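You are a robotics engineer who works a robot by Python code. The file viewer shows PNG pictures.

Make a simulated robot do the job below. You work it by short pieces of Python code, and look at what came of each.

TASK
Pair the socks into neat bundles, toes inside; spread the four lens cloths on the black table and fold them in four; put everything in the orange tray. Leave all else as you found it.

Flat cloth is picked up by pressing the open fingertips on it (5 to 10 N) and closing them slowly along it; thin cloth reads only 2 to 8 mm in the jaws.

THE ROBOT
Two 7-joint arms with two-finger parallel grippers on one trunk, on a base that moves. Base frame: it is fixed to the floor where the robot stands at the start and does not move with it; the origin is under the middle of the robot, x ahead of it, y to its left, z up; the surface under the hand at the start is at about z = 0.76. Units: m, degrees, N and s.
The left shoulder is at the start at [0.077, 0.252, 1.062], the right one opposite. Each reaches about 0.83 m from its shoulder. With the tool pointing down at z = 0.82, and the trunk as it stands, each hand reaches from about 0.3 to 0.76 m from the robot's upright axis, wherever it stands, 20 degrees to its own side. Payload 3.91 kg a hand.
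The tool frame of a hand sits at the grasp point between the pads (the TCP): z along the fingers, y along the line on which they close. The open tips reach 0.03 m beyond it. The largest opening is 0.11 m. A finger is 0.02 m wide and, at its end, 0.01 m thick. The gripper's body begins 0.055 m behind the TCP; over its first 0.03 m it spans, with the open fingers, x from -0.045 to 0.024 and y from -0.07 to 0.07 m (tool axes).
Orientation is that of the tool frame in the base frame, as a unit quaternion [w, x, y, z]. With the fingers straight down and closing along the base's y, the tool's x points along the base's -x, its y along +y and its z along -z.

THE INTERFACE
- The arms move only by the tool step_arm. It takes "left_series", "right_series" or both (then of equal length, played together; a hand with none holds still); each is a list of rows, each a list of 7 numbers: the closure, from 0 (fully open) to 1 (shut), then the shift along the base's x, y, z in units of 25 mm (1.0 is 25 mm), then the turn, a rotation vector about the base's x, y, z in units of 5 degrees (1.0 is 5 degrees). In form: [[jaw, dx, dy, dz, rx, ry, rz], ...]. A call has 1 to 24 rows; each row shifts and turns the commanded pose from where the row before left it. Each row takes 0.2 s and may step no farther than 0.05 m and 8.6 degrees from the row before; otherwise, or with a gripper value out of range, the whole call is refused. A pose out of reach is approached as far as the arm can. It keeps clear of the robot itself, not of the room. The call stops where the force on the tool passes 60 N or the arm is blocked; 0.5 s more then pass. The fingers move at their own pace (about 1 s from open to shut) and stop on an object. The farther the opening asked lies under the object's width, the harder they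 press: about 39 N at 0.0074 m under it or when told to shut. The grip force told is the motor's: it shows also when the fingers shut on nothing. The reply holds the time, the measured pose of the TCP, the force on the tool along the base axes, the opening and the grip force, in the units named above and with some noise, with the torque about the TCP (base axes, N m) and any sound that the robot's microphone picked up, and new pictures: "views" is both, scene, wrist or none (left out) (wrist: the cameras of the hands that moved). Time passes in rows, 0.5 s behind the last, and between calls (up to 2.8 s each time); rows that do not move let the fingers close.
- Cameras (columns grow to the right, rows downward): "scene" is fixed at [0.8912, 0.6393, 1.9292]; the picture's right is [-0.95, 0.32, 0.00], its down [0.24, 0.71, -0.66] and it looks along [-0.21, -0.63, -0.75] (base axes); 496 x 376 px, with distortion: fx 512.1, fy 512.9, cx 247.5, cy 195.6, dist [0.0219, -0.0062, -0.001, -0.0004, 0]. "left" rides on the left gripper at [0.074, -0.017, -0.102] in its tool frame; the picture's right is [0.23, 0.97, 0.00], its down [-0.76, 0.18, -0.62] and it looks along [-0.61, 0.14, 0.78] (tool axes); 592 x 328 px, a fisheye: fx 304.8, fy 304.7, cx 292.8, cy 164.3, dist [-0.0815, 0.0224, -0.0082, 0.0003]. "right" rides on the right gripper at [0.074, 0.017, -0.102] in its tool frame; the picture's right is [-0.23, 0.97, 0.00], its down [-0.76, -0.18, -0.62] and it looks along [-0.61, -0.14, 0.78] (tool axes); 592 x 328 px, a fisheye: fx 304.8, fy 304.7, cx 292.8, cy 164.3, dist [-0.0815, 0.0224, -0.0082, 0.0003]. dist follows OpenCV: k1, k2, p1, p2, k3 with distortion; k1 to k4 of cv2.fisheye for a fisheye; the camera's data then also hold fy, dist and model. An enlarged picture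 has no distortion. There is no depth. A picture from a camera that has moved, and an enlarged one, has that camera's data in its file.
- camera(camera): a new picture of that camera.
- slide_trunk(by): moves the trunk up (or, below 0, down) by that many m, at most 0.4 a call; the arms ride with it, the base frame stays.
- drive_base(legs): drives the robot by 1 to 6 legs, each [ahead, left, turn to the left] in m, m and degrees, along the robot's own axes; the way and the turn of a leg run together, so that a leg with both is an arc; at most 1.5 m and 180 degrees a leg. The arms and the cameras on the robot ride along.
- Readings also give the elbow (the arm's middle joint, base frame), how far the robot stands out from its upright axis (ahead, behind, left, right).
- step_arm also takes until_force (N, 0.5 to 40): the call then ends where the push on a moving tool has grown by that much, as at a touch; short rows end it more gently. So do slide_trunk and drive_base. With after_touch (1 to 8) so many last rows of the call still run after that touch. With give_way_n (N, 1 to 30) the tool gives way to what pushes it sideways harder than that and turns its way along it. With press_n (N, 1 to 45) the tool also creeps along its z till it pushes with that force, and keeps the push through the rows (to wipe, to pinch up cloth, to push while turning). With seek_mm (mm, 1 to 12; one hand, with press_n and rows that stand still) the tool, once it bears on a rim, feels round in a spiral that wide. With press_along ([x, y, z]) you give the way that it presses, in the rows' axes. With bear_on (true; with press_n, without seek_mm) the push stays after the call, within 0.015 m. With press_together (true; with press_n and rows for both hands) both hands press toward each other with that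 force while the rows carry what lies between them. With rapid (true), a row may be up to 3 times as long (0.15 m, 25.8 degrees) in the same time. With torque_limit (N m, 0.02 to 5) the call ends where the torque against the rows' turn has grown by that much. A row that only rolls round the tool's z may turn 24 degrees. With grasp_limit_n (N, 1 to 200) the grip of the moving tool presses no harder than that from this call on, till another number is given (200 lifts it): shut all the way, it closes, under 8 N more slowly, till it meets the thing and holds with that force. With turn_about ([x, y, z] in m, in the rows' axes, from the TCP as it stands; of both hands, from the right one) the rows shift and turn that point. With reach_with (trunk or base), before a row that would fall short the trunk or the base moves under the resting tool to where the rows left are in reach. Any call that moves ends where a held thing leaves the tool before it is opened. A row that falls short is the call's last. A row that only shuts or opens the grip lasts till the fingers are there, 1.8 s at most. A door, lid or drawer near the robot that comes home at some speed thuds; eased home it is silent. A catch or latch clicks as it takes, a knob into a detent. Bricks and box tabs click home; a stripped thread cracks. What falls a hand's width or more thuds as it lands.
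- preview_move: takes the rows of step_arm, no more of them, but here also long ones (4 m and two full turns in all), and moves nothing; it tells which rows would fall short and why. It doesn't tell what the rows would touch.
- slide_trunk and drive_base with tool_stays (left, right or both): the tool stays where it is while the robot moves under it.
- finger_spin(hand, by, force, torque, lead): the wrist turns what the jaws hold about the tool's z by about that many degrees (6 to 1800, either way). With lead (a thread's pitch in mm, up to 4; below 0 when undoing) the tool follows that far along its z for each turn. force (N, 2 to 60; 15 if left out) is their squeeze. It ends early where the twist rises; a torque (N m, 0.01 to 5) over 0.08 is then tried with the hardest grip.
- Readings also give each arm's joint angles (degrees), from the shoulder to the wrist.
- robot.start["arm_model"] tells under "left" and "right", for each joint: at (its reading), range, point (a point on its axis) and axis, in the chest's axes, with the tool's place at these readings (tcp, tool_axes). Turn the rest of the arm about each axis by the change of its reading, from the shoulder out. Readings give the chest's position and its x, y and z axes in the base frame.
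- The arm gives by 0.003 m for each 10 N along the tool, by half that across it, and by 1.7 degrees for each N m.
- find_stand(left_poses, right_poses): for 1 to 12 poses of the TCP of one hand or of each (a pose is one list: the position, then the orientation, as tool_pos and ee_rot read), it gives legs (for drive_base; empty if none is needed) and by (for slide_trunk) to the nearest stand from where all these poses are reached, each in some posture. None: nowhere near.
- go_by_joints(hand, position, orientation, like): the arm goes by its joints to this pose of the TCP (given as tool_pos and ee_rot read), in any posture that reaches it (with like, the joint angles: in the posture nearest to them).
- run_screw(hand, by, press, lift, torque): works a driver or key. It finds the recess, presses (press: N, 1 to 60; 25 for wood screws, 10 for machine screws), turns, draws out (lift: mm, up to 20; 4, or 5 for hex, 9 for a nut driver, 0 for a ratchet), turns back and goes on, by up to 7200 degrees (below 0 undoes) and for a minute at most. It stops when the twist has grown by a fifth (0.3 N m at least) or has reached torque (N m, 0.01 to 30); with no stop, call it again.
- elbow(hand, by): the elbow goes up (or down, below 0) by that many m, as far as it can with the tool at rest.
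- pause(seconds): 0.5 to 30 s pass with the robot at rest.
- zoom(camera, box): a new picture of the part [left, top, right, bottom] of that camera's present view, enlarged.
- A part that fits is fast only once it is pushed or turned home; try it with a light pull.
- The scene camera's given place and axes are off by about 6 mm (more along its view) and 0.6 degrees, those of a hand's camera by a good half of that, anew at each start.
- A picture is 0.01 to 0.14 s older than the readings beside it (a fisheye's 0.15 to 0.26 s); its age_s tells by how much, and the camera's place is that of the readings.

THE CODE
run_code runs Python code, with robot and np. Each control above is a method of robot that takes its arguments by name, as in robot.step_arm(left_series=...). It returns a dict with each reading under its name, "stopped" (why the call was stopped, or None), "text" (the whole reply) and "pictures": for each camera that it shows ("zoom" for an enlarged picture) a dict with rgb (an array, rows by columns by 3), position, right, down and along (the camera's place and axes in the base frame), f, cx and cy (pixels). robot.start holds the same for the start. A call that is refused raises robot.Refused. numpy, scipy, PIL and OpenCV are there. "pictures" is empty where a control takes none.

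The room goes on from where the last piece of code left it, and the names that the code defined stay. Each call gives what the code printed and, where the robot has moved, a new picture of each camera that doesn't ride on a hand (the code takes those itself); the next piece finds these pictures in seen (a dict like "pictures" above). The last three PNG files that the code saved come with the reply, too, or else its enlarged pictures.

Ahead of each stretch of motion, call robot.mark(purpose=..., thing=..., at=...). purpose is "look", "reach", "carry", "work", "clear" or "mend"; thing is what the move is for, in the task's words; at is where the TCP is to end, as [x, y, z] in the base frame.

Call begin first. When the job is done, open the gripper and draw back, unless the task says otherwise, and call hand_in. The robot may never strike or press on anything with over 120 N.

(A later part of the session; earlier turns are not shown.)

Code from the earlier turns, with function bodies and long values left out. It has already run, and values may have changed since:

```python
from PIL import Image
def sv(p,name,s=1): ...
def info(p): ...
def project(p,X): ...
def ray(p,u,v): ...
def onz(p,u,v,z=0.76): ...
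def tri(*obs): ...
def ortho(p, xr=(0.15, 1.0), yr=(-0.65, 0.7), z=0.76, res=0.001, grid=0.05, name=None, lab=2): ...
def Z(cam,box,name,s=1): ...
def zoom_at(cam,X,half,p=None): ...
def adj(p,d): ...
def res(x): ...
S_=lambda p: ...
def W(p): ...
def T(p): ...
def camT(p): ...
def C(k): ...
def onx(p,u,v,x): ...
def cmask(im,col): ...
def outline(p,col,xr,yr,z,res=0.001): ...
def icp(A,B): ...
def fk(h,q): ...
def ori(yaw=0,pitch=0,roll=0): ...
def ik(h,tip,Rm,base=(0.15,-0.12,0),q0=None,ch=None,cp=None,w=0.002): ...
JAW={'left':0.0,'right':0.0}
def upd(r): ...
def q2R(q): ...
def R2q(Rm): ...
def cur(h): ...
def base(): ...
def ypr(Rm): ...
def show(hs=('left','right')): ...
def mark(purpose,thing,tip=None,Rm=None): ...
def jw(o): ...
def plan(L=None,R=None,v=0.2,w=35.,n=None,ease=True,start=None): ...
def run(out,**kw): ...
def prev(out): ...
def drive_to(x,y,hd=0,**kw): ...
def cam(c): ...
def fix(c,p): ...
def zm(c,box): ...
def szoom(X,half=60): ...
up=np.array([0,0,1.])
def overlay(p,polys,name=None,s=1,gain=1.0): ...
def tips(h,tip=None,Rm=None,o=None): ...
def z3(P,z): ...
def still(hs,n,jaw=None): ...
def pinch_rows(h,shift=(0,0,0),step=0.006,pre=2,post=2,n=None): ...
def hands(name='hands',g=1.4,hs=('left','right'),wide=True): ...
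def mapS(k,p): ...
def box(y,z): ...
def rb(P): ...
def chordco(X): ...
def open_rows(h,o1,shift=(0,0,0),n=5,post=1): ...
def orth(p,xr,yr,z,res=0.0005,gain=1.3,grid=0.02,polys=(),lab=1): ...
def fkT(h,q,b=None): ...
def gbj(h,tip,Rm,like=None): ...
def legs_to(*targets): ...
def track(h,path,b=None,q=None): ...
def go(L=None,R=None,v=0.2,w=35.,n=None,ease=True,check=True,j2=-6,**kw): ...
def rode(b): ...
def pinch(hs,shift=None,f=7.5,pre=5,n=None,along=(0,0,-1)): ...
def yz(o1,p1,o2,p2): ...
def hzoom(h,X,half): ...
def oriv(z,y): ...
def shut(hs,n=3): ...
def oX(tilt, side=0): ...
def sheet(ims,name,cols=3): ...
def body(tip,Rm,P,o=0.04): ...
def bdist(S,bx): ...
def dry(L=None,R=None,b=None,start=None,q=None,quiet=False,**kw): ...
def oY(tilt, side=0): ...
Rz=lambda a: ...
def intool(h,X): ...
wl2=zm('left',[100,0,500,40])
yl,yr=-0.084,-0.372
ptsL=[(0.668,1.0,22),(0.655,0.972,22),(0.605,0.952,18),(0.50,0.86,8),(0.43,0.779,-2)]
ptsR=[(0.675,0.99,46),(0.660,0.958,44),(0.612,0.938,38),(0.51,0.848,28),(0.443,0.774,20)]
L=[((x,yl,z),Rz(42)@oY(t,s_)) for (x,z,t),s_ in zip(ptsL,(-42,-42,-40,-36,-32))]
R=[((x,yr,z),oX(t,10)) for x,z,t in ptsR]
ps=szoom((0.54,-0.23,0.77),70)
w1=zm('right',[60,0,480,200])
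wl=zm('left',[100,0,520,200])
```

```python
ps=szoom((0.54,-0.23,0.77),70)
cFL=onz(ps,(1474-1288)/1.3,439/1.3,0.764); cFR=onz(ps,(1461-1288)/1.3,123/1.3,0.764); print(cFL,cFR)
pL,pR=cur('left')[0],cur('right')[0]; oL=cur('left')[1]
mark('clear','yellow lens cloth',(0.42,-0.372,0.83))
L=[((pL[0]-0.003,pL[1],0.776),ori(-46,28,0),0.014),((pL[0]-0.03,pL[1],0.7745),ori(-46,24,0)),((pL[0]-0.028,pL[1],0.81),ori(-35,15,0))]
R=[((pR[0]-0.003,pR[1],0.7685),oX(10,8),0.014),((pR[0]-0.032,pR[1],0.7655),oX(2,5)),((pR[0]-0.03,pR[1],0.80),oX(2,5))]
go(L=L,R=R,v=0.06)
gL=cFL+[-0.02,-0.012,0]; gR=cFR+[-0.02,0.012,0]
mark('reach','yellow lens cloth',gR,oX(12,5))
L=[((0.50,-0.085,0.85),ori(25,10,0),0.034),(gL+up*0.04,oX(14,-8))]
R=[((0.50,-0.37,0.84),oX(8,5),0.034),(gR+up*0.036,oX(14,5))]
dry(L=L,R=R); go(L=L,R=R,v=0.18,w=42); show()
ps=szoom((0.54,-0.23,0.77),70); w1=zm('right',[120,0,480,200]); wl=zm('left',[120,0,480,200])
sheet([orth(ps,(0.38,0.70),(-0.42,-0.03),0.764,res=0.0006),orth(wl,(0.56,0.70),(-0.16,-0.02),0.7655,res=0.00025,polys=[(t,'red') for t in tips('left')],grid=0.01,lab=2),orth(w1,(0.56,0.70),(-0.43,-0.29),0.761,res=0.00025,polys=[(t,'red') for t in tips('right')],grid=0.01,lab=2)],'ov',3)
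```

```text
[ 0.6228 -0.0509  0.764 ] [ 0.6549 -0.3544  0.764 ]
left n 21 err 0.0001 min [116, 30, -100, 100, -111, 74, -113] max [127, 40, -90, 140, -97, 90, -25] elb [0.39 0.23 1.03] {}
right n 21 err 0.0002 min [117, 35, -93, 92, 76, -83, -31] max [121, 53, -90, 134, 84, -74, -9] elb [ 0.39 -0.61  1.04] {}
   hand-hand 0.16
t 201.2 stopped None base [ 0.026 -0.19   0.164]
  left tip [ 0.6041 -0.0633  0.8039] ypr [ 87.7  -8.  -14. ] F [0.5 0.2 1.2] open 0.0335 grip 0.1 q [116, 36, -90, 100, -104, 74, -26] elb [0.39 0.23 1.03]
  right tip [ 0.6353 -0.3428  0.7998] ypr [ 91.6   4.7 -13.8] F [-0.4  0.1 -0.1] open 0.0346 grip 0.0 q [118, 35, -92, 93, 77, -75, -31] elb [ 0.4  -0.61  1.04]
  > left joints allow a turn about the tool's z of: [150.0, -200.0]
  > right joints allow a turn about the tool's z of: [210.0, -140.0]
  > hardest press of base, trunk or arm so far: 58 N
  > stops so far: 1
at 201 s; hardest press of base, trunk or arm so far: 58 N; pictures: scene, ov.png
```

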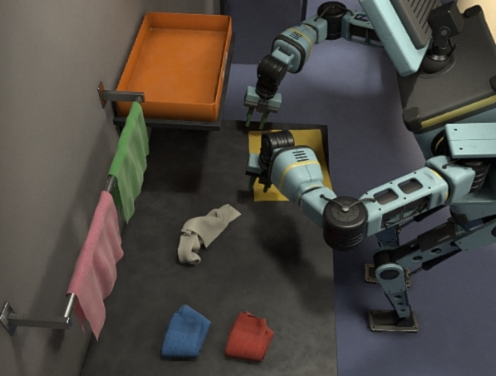

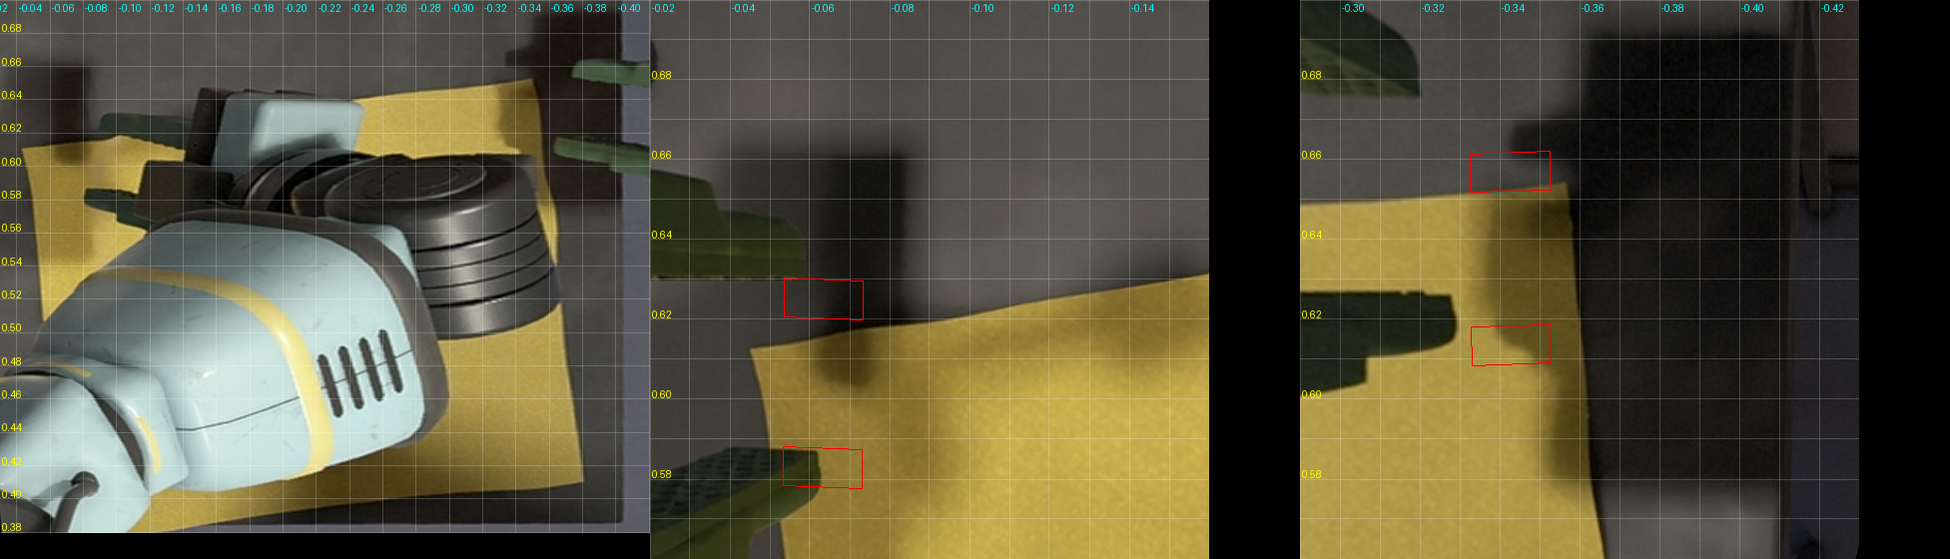

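```python
ZTL,ZTR=0.7650,0.7605
gL=np.array([0.5952,-0.0593,ZTL]); gR=np.array([0.6339,-0.3465,ZTR])
oL=Rz(7)@oX(0,-4); oR=Rz(6)@oX(0,3)
L=[(gL+up*0.012,oL,0.03),(gL+up*0.002,)];R=[(gR+up*0.012,oR,0.03),(gR+up*0.002,)]
dry(L=L,R=R); go(L=L,R=R,v=0.07)
mark('work','yellow lens cloth',gL+[0.022,0,0],oL)
def slide_rows(h,d,pre=4,n=4): return np.array([[JAW[h],0,0,0,0,0,0]]*pre+[[JAW[h],*(W(d)/n/0.025),0,0,0]]*n+[[JAW[h],0,0,0,0,0,0]],float)
out={'left':slide_rows('left',(0.022,0.002,0)),'right':slide_rows('right',(0.008,0.002,0))}
print(prev(out)); run(out,press_n=5,press_along=[0,0,-1]); show()
hands(); sv(szoom((0.50,-0.2,0.77),70),'z1',1.6)
```

```text
left n 5 err 0.0002 min [114, 29, -91, 86, -104, 74, -26] max [116, 35, -90, 99, -95, 82, -25] elb [0.4  0.2  1.02] {'shelf': 0.057}
right n 5 err 0.0001 min [115, 27, -92, 75, 77, -82, -48] max [118, 34, -92, 92, 88, -74, -32] elb [ 0.41 -0.57  1.02] {'shelf': 0.023}
   hand-hand 0.156
every row is in reach
t 204.7 stopped None base [ 0.026 -0.19   0.164]
  left tip [ 0.6162 -0.0573  0.7667] ypr [97.2 -4.  -0.3] F [-0.6 -0.4  3.9] open 0.0294 grip 0.2 q [115, 28, -92, 82, -94, 81, -28] elb [0.41 0.19 1.02]
  right tip [ 0.6408 -0.3443  0.7611] ypr [95.9  2.9  0.1] F [-1.  -0.9  5.9] open 0.0297 grip 0.2 q [115, 26, -91, 74, 87, -82, -48] elb [ 0.42 -0.56  1.02]
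  > left joints allow a turn about the tool's z of: [140.0, -200.0]
  > right joints allow a turn about the tool's z of: [220.0, -120.0]
  > hardest press of base, trunk or arm so far: 58 N
  > stops so far: 1
at 205 s; hardest press of base, trunk or arm so far: 58 N; pictures: scene, hands.png, z1.png
```

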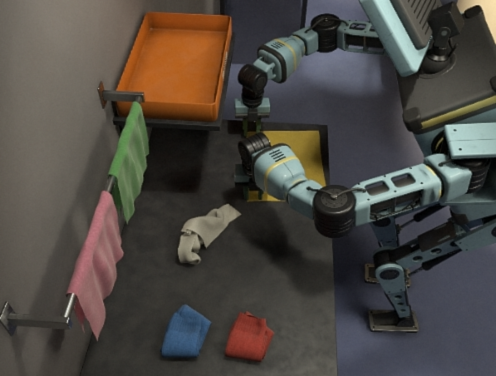

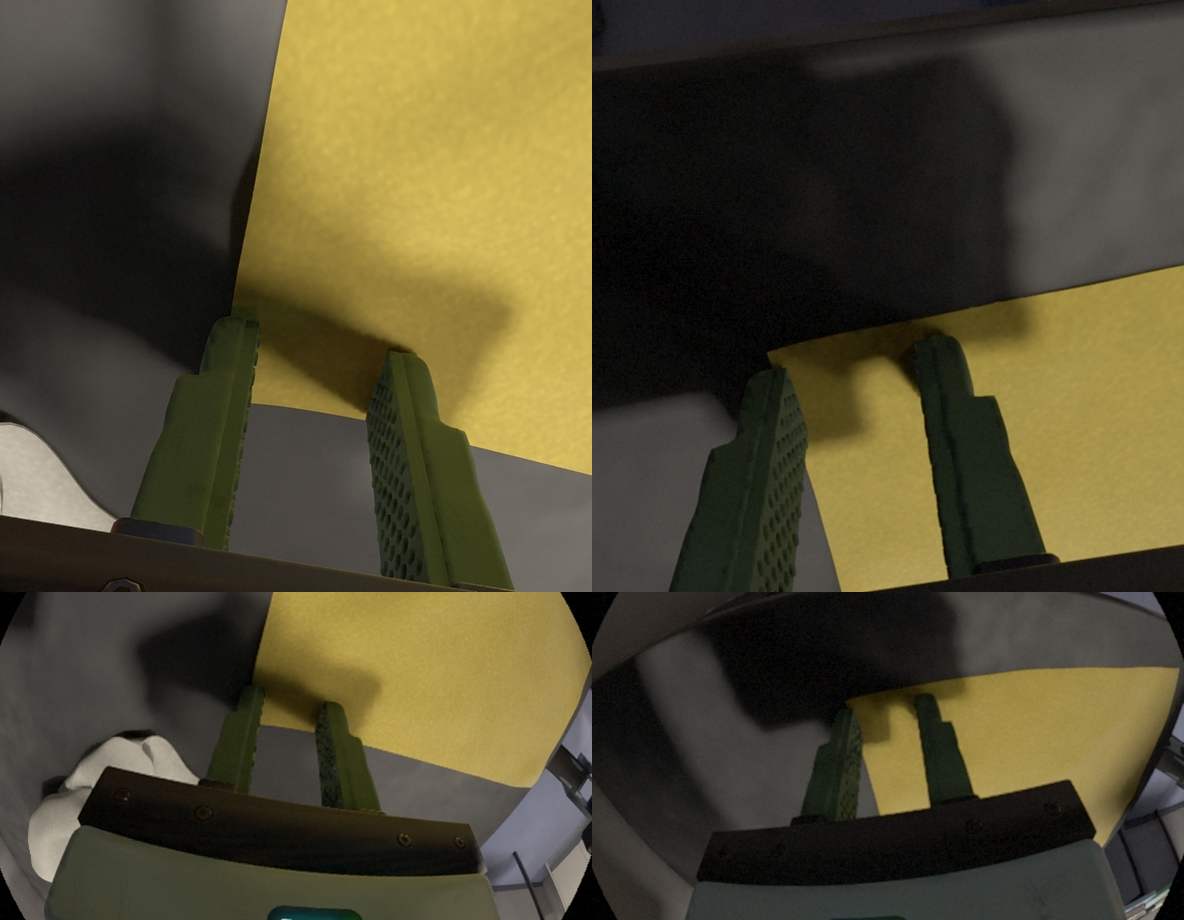

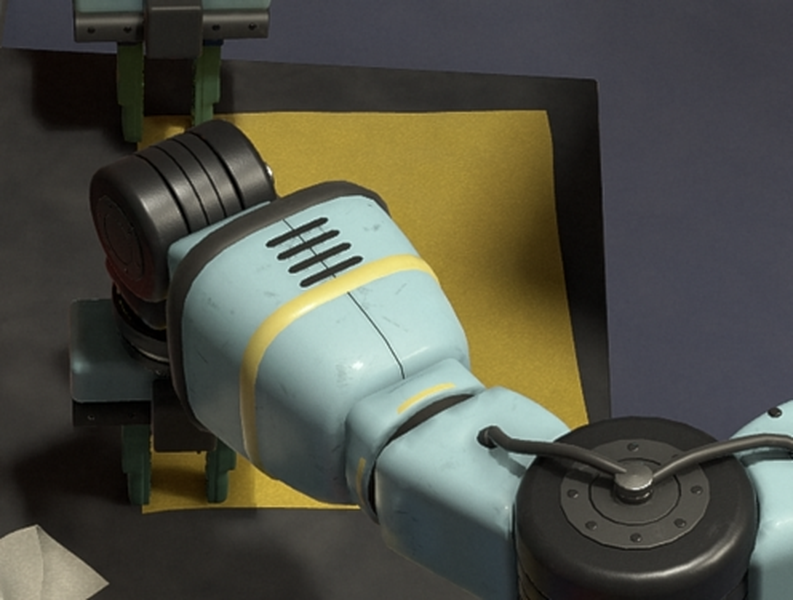

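```python
pinch(['left','right'],{'left':(-0.004,0,0),'right':(-0.004,0,0)},f=7,pre=1,n=4); show()
wl=zm('left',[250,20,580,260]); wr=zm('right',[270,0,591,200]); ps=szoom((0.50,-0.2,0.77),70)
sheet([orth(wl,(0.37,0.66),(-0.14,-0.02),0.7655,res=0.0004,grid=0.01,lab=2,polys=[(t,'red') for t in tips('left')]),orth(wr,(0.37,0.66),(-0.42,-0.30),0.761,res=0.0004,grid=0.01,lab=2,gain=1.7,polys=[(t,'red') for t in tips('right')]),orth(ps,(0.37,0.66),(-0.42,-0.02),0.764,res=0.0004)],'ov',3)
hands(wide=False)
```

```text
t 211.9 stopped None base [ 0.026 -0.19   0.164]
  left tip [ 0.6131 -0.0579  0.7669] ypr [97.2 -4.2 -0.4] F [ 0.7 -0.9  6.8] open 0.0 grip 3.2 q [115, 28, -91, 83, -94, 80, -28] elb [0.41 0.19 1.02]
  right tip [ 0.6373 -0.3436  0.7613] ypr [95.9  3.2 -0.3] F [-0.1  0.5  7. ] open 0.0 grip 6.3 q [115, 27, -91, 75, 87, -82, -47] elb [ 0.41 -0.57  1.02]
  > left joints allow a turn about the tool's z of: [140.0, -200.0]
  > right joints allow a turn about the tool's z of: [220.0, -120.0]
  > hardest press of base, trunk or arm so far: 58 N
  > stops so far: 1
at 212 s; hardest press of base, trunk or arm so far: 58 N; pictures: scene, ov.png, hands.png
```

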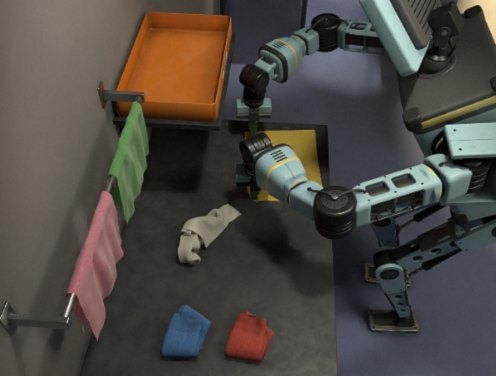

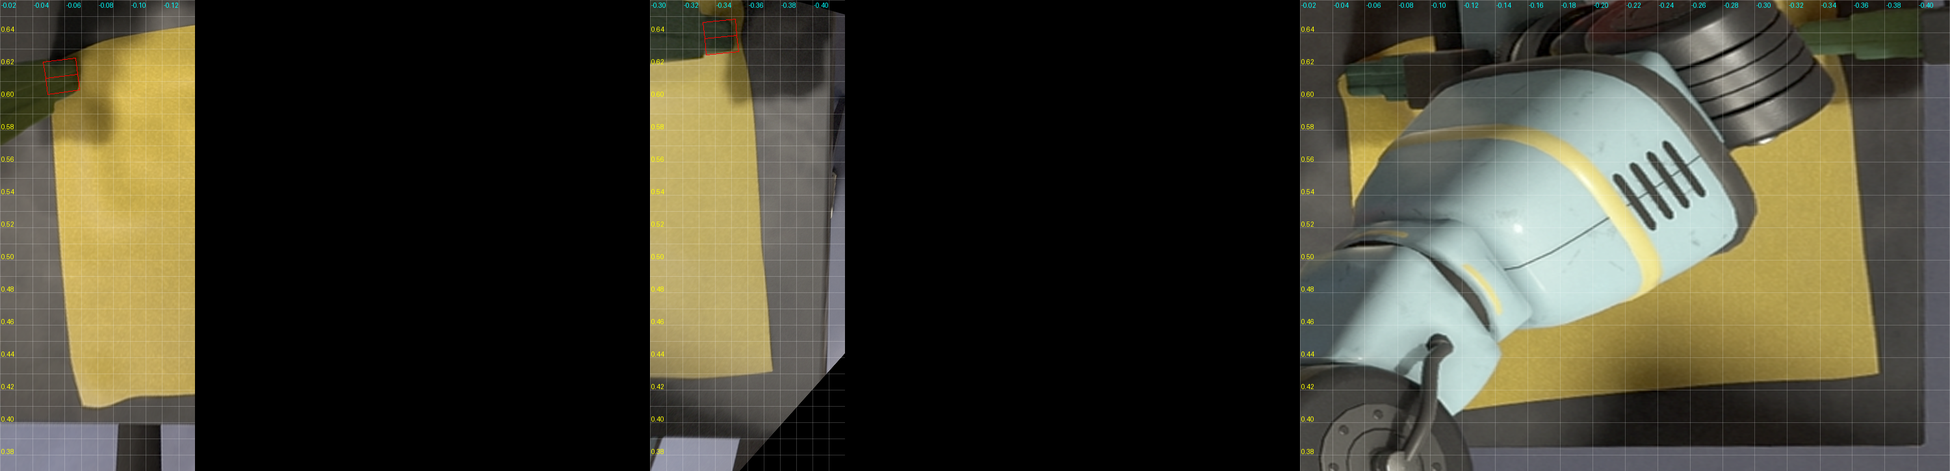

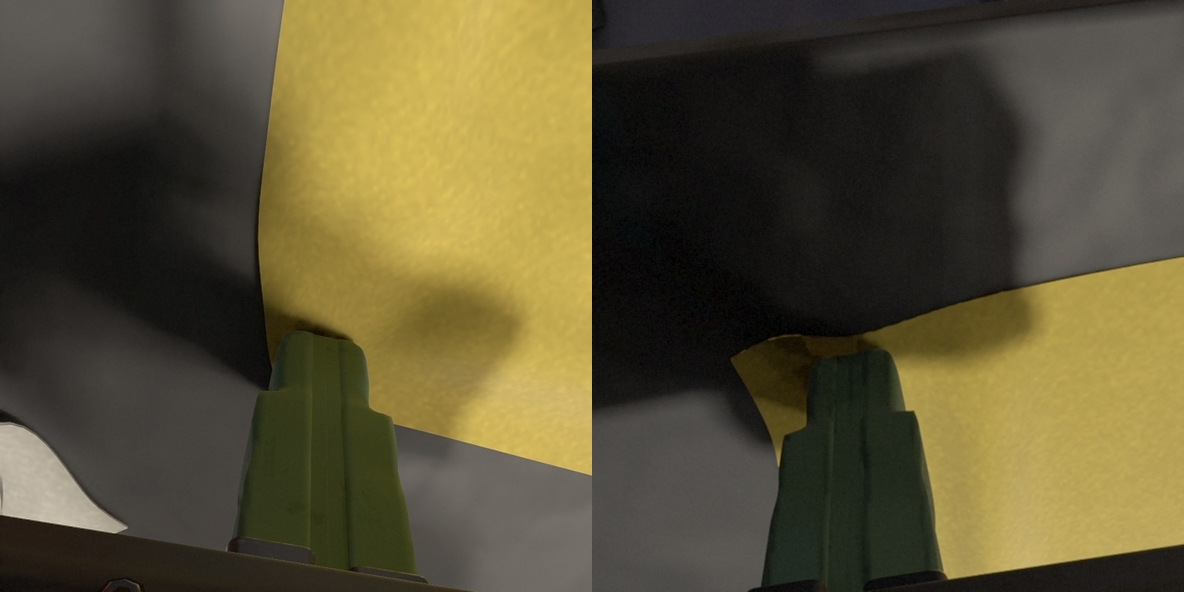

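```python
pL,pR=cur('left')[0],cur('right')[0]
mark('mend','yellow lens cloth',pR+[-0.008,0,0])
go(L=[(pL+up*0.008,),(pL+[-0.018,-0.003,0.016],Rz(7)@oX(0,0),0.048)],R=[(pR+up*0.008,),(pR+[-0.008,0,0.016],Rz(6)@oX(0,0),0.048)],v=0.06); show()
def corners_view(name='ov',half=0.06,res=0.0002,z=None,hs=('left','right'),gain=1.6,ctr=None):
    ims=[]
    for h in hs:
        p=cur(h)[0] if ctr is None else ctr[h]; w=zm(h,[150,0,450,220])
        ims.append(orth(w,(p[0]-half,p[0]+half),(p[1]-half,p[1]+half),(z or {'left':ZTL+0.0005,'right':ZTR+0.0005})[h],res=res,grid=0.01,lab=2,gain=gain,polys=[(t,'red') for t in tips(h)]))
    sheet(ims,name,2)
corners_view()
```

```text
t 213.2 stopped None base [ 0.026 -0.19   0.164]
  left tip [ 0.5945 -0.0599  0.779 ] ypr [97.   0.5  0.1] F [ 0.1 -0.3  0. ] open 0.0475 grip 0.0 q [117, 27, -92, 86, -94, 85, -24] elb [0.41 0.19 1.03]
  right tip [ 0.6297 -0.3438  0.7739] ypr [95.7 -0.3  0.2] F [ 0.3 -0.1  0.1] open 0.0478 grip 0.1 q [116, 26, -92, 78, 86, -85, -44] elb [ 0.42 -0.56  1.03]
  > left joints allow a turn about the tool's z of: [140.0, -190.0]
  > right joints allow a turn about the tool's z of: [220.0, -120.0]
  > hardest press of base, trunk or arm so far: 58 N
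  > stops so far: 1
at 213 s; hardest press of base, trunk or arm so far: 58 N; pictures: scene, ov.png
```

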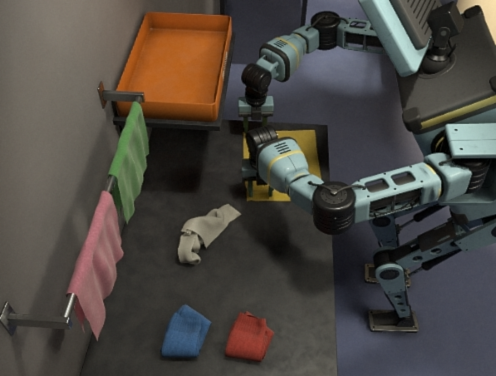

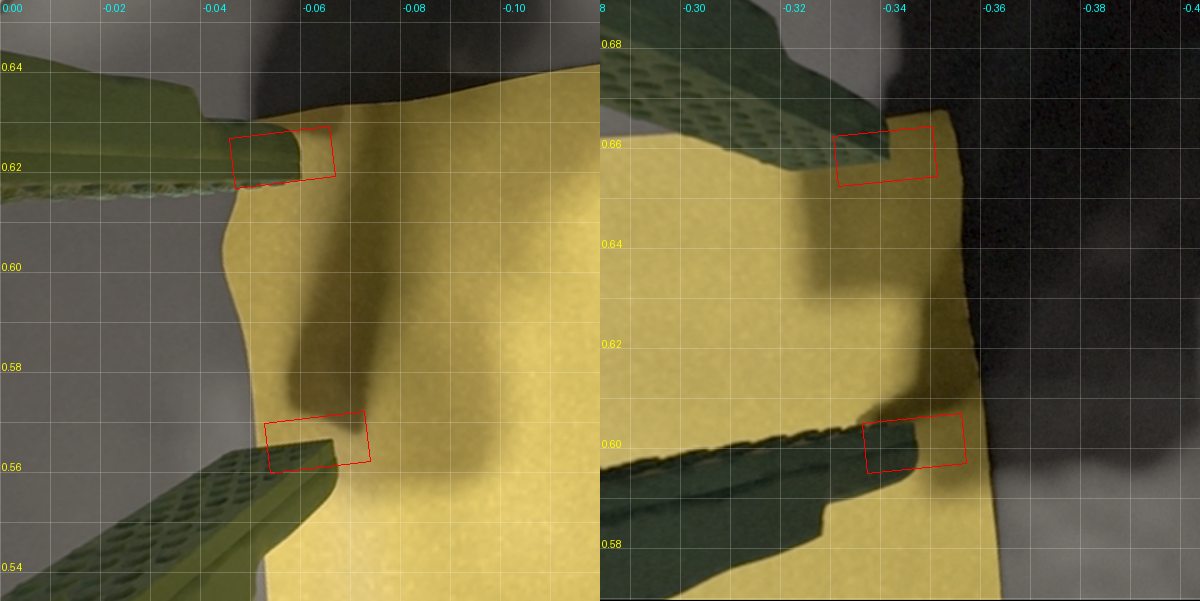

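```python
pL,pR=cur('left')[0],cur('right')[0]
go(L=[((pL[0]-0.001,pL[1]-0.005,ZTL+0.002),)],R=[((pR[0]-0.001,pR[1]+0.003,ZTR+0.001),)],v=0.06)
mark('work','yellow lens cloth',pR+[-0.008,0,-0.012])
pinch(['left','right'],{'left':(-0.008,-0.001,0),'right':(-0.008,-0.001,0)},f=8,pre=4); show()
hands(wide=True)
```

```text
t 221.8 stopped None base [ 0.026 -0.19   0.164]
  left tip [ 0.5858 -0.0665  0.7658] ypr [96.9 -0.1 -0.1] F [-0.6  0.7 10. ] open 0.0019 grip 28.7 q [116, 27, -93, 88, -96, 84, -22] elb [0.41 0.19 1.02]
  right tip [ 0.6206 -0.3415  0.7611] ypr [95.9  0.1 -0.2] F [1.1 0.3 7.3] open 0.0022 grip 18.7 q [115, 27, -92, 80, 84, -84, -43] elb [ 0.41 -0.57  1.02]
  > left joints allow a turn about the tool's z of: [150.0, -190.0]
  > right joints allow a turn about the tool's z of: [210.0, -130.0]
  > hardest press of base, trunk or arm so far: 58 N
  > stops so far: 1
at 222 s; hardest press of base, trunk or arm so far: 58 N; pictures: scene, hands.png
```

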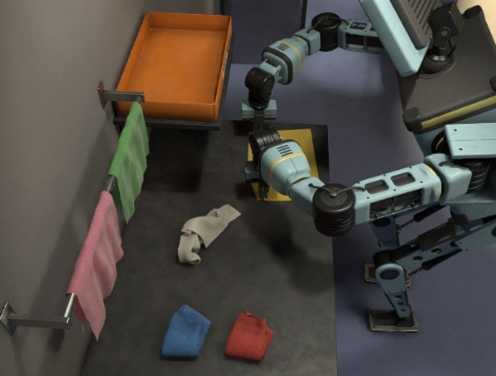

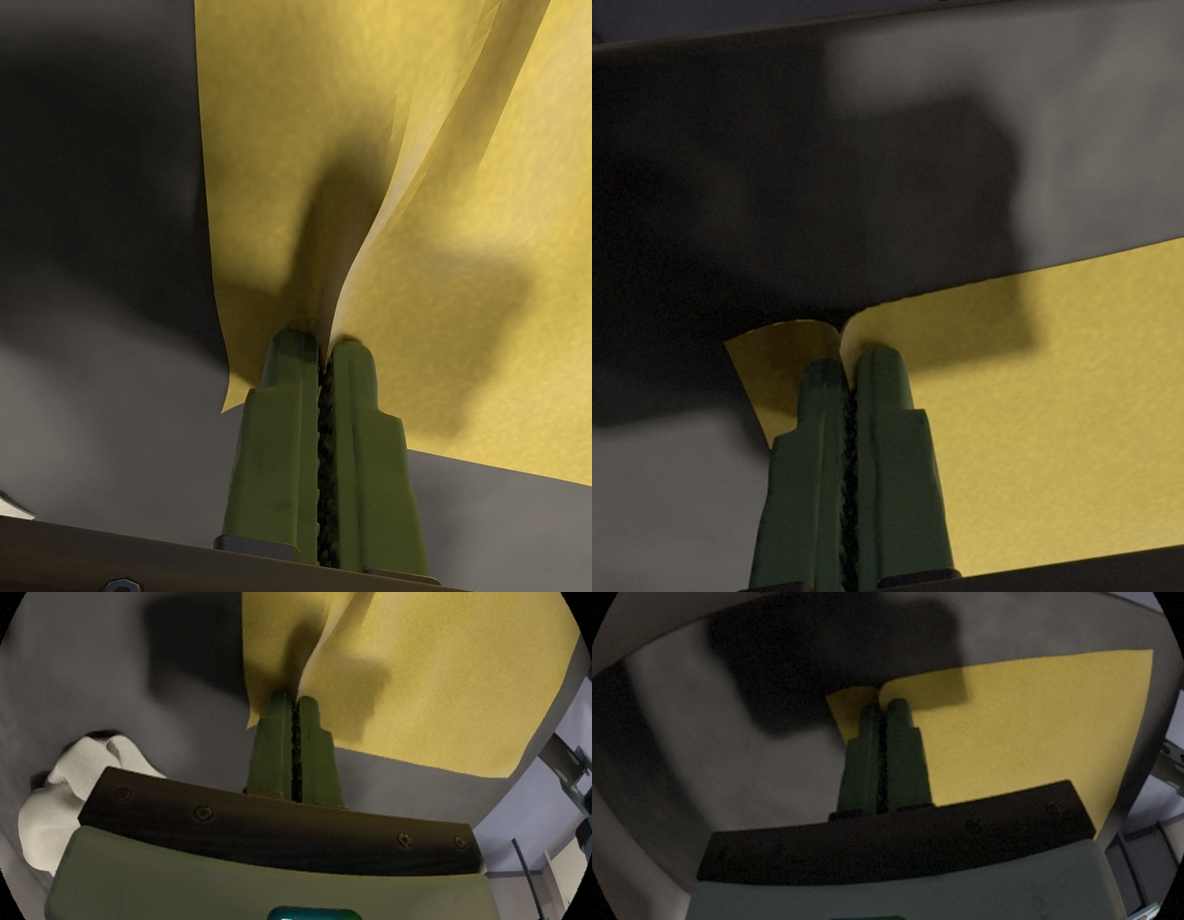

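```python
G0L,G0R=cur('left')[0].copy(),cur('right')[0].copy()
ex=np.array([0.994,0.108,0]); trav=0.126
def arc(G0,ex,trav,hmax,hend): return [G0-ex*trav*0.16+up*hmax*0.55,G0-ex*trav*0.5+up*hmax,G0-ex*trav*0.82+up*(hmax*0.55+hend*0.4),G0-ex*trav+up*hend]
mark('work','yellow lens cloth',G0R-ex*trav+up*0.012,Rz(6)@oX(30))
ts=(4,15,25,32)
L=[(p,Rz(7)@oX(t,0)) for p,t in zip(arc(G0L,ex,trav,0.052,0.013),ts)]; R=[(p,Rz(6)@oX(t,0)) for p,t in zip(arc(G0R,ex,trav,0.052,0.013),ts)]
dry(L=L,R=R); go(L=L,R=R,v=0.09); show()
corners_view(half=0.075,res=0.00025); hands(); sv(szoom((0.48,-0.24,0.77),60),'z1',1.6)
```

```text
left n 7 err 0.0001 min [115, 27, -106, 87, -136, 84, -22] max [121, 33, -93, 134, -96, 94, 25] elb [0.4  0.2  1.02] {}
right n 7 err 0.0001 min [111, 27, -100, 79, 40, -83, -43] max [119, 48, -91, 135, 84, -79, -2] elb [ 0.34 -0.67  1.01] {'shelf': 0.042}
   hand-hand 0.124
t 224.4 stopped None base [ 0.026 -0.19   0.164]
  left tip [ 0.4599 -0.0803  0.7745] ypr [ 97.2   0.1 -31.7] F [1.3 0.2 2.8] open 0.0019 grip 28.6 q [116, 30, -105, 135, -136, 95, 25] elb [0.41 0.2  1.02]
  right tip [ 0.4945 -0.3551  0.7695] ypr [ 96.   -0.1 -31.6] F [-0.2 -0.3  0.4] open 0.0022 grip 18.6 q [111, 48, -100, 135, 39, -80, -2] elb [ 0.35 -0.67  1.  ]
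  > left joints allow a turn about the tool's z of: [230.0, -170.0]
  > right joints allow a turn about the tool's z of: [260.0, -200.0]
  > hardest press of base, trunk or arm so far: 58 N
  > stops so far: 1
at 224 s; hardest press of base, trunk or arm so far: 58 N; pictures: scene, ov.png, hands.png, z1.png
```

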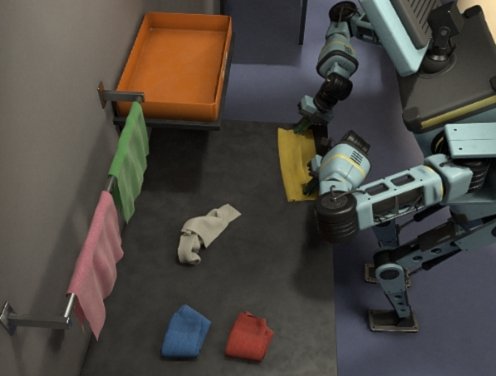

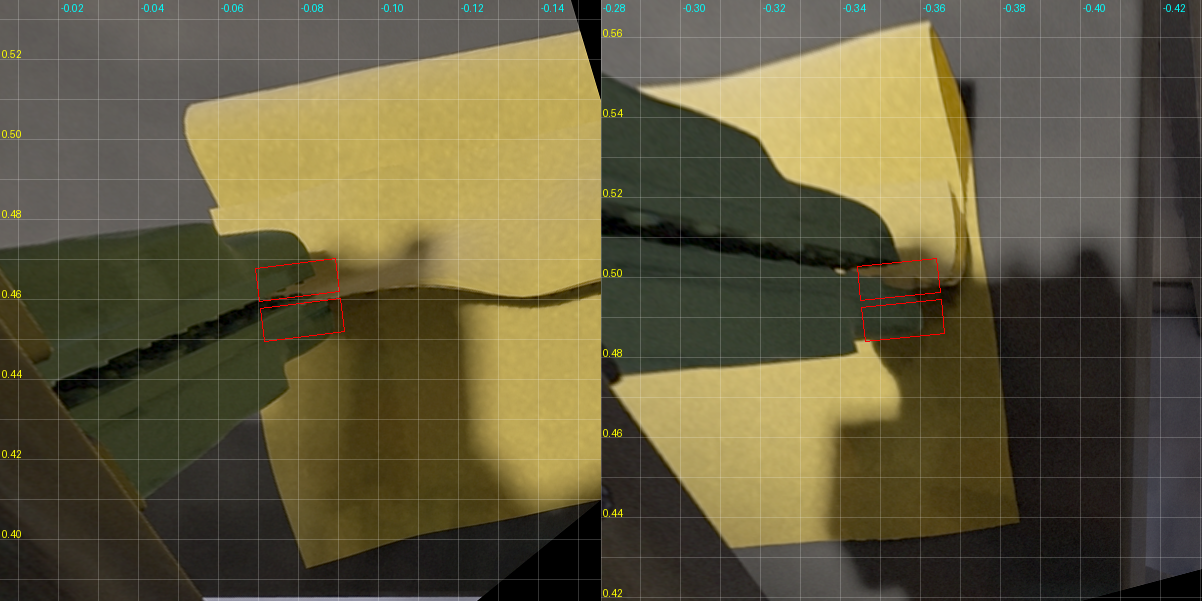

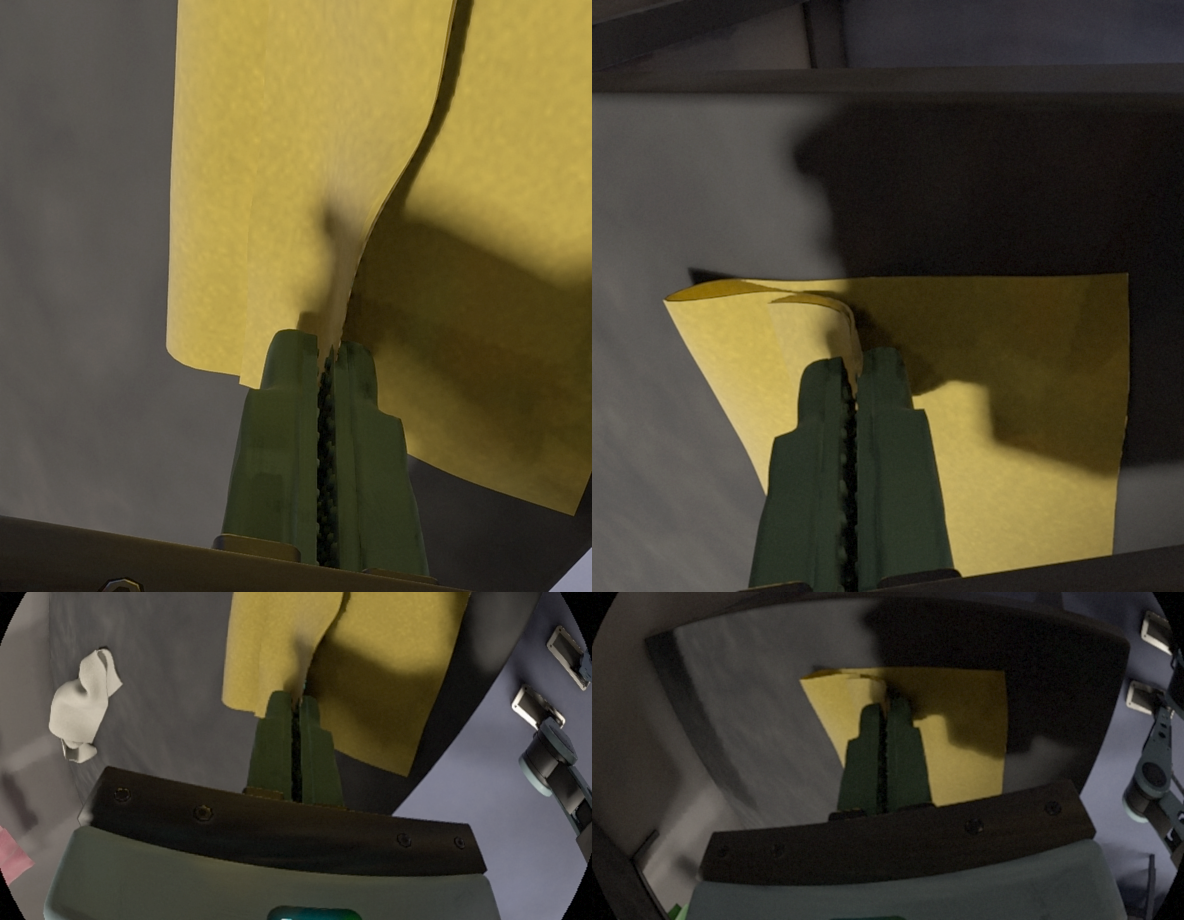

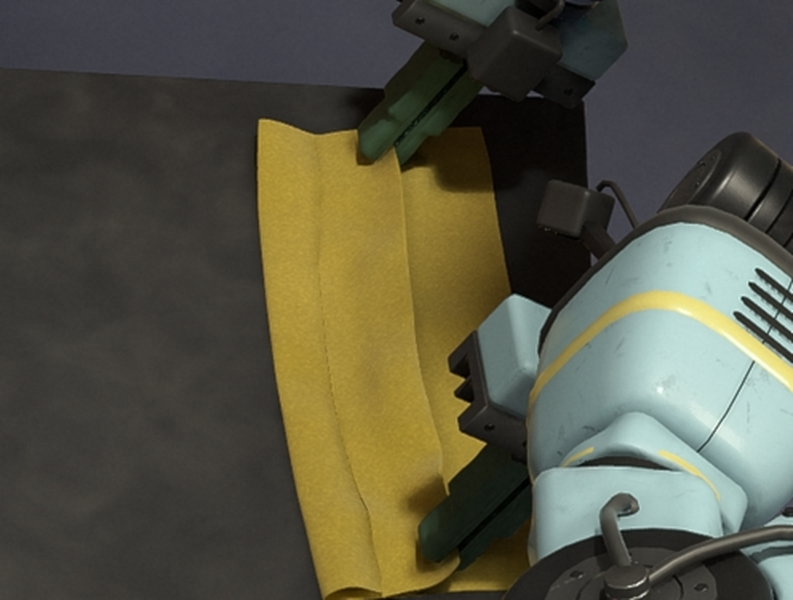

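```python
def stroke(h,d,zt,oris,ln=0.075,gap=0.004,o=0.014):
    p=cur(h)[0].copy(); P=lambda s,z: np.r_[(p+d*s)[:2],z]
    return [(P(0.003,p[2]+0.0005),oris[0],o),(P(0.014,zt+gap+0.002),oris[1]),(P(0.03,zt+gap),oris[2]),(P(ln,zt+gap),oris[2]),(P(ln+0.006,zt+0.035),oris[2])]
L=stroke('left',-ex,0.7662,[Rz(7)@oX(t) for t in(20,6,-2)]); R=stroke('right',-ex,0.7612,[Rz(6)@oX(t) for t in(20,6,-2)])
mark('clear','yellow lens cloth',R[-1][0])
dry(L=L,R=R); go(L=L,R=R,v=0.05); show()
corners_view(half=0.1,res=0.0003,ctr={'left':(0.45,-0.09),'right':(0.48,-0.33)}); hands(); sv(szoom((0.48,-0.24,0.77),60),'z1',1.6)
```

```text
left n 9 err 0.0 min [114, 30, -105, 120, -136, 85, 4] max [117, 33, -93, 134, -95, 94, 25] elb [0.4  0.22 1.04] {}
right n 9 err 0.0001 min [110, 43, -100, 117, 39, -87, -21] max [118, 48, -94, 134, 85, -79, -3] elb [ 0.35 -0.66  1.04] {}
   hand-hand 0.124
t 227.8 stopped None base [ 0.026 -0.19   0.164]
  left tip [ 0.3801 -0.089   0.8015] ypr [96.9  0.2  2.2] F [-0.  -0.2 -0.1] open 0.0143 grip 0.2 q [117, 33, -92, 131, -95, 89, 14] elb [0.4  0.22 1.03]
  right tip [ 0.4155 -0.3643  0.7957] ypr [96.1 -0.1  2. ] F [-0.3 -0.1 -0.2] open 0.0143 grip 0.0 q [117, 47, -92, 129, 85, -88, -13] elb [ 0.36 -0.66  1.03]
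  > left joints allow a turn about the tool's z of: [180.0, -160.0]
  > right joints allow a turn about the tool's z of: [180.0, -160.0]
  > hardest press of base, trunk or arm so far: 58 N
  > stops so far: 1
at 228 s; hardest press of base, trunk or arm so far: 58 N; pictures: scene, ov.png, hands.png, z1.png
```

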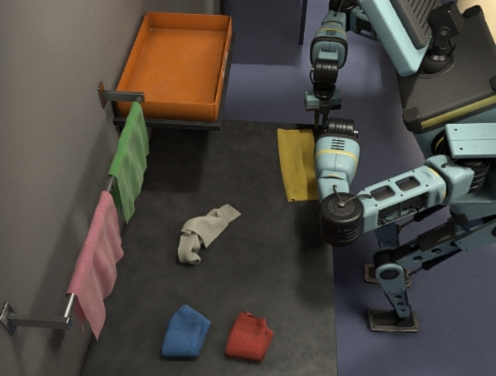

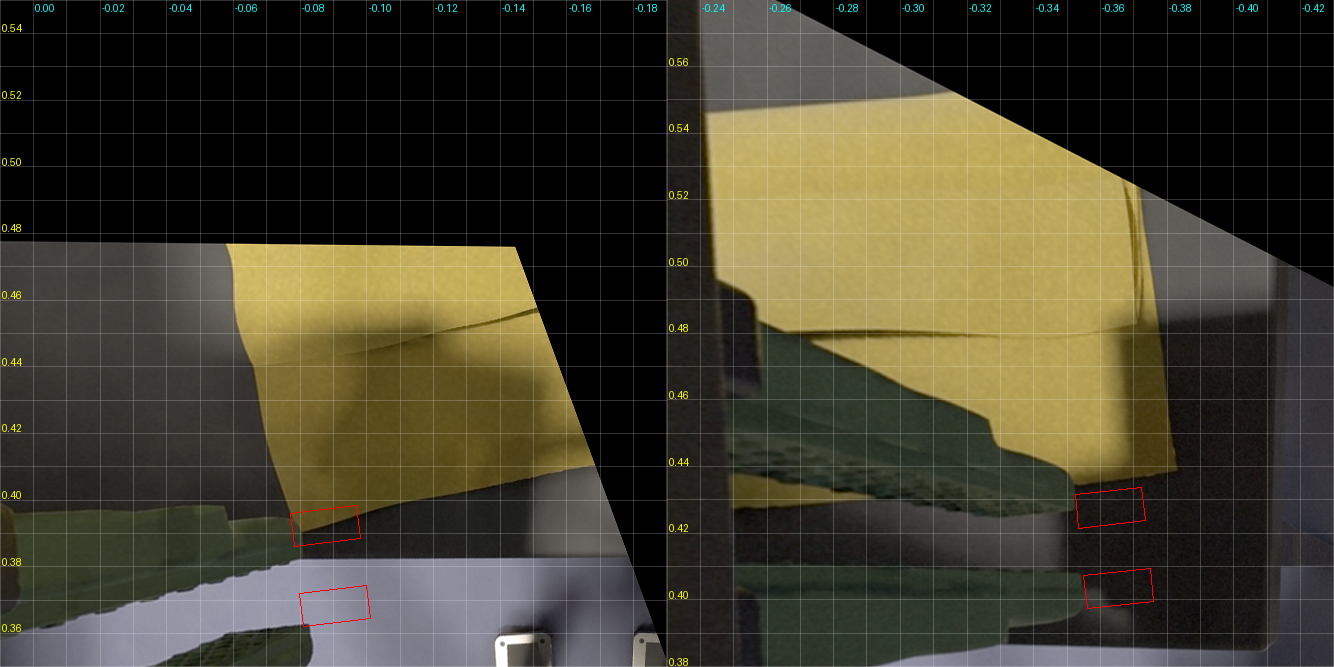

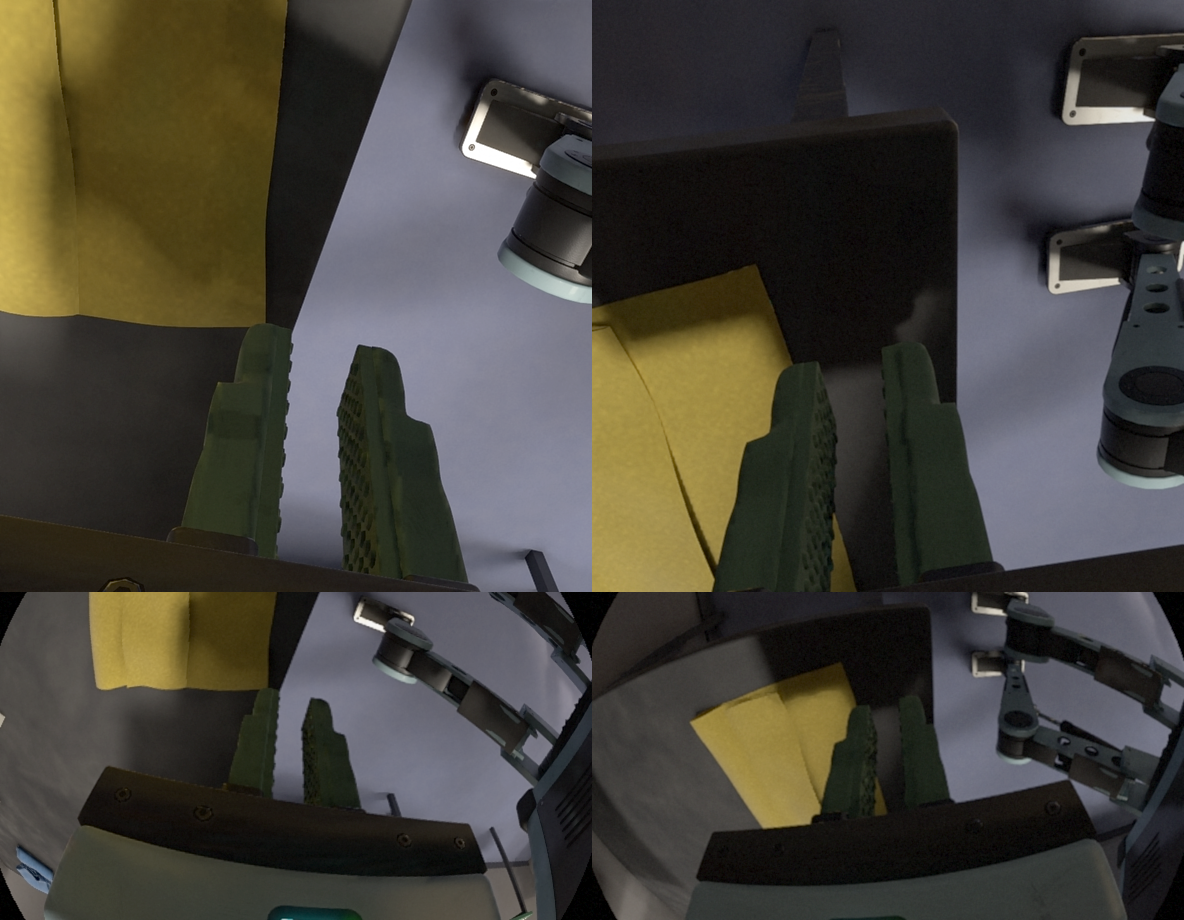

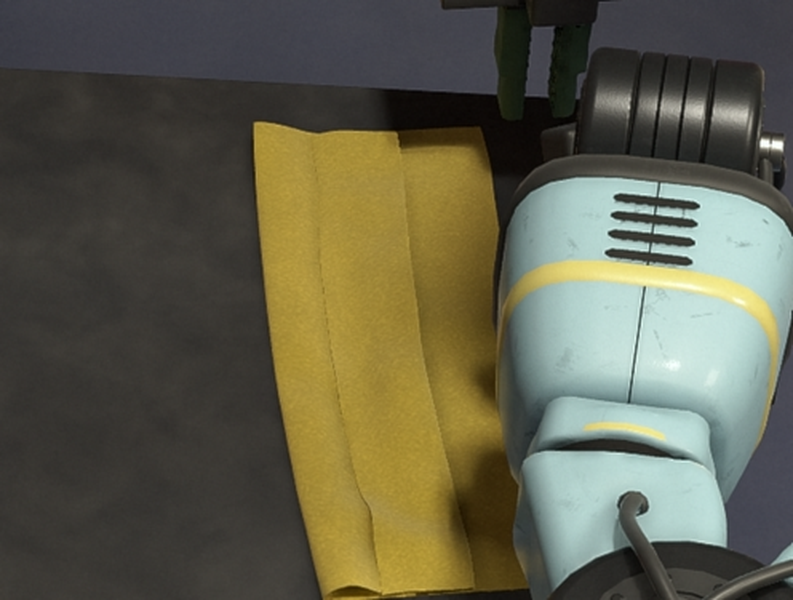

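```python
show('LR') if False else None
```

```text
at 228 s; hardest press of base, trunk or arm so far: 58 N; pictures: none, as the robot has not moved
```

```python
show()
ps=szoom((0.50,-0.22,0.762),62)
pl=cam('left'); pr=cam('right')
I1=orth(ps,(0.36,0.66),(-0.42,0.02),0.763,res=0.0005)
I2=orth(pl,(0.36,0.66),(-0.30,0.02),0.764,res=0.0005)
I3=orth(pr,(0.36,0.66),(-0.44,-0.12),0.762,res=0.0005)
I1.save('a.png'); sheet([I2,I3],'b',2)
sheet([Image.fromarray(pl['rgb']),Image.fromarray(pr['rgb']),Image.fromarray(cam('scene')['rgb']),Image.fromarray(ps['rgb'])],'c',2)
```

```text
t 227.8 stopped None base [ 0.026 -0.19   0.164]
  left tip [ 0.3801 -0.089   0.8015] ypr [96.9  0.2  2.2] F [-0.  -0.2 -0.1] open 0.0143 grip 0.2 q [117, 33, -92, 131, -95, 89, 14] elb [0.4  0.22 1.03]
  right tip [ 0.4155 -0.3643  0.7957] ypr [96.1 -0.1  2. ] F [-0.3 -0.1 -0.2] open 0.0143 grip 0.0 q [117, 47, -92, 129, 85, -88, -13] elb [ 0.36 -0.66  1.03]
  > left joints allow a turn about the tool's z of: [180.0, -160.0]
  > right joints allow a turn about the tool's z of: [180.0, -160.0]
  > hardest press of base, trunk or arm so far: 58 N
  > stops so far: 1
at 228 s; hardest press of base, trunk or arm so far: 58 N; pictures: a.png, b.png, c.png
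```

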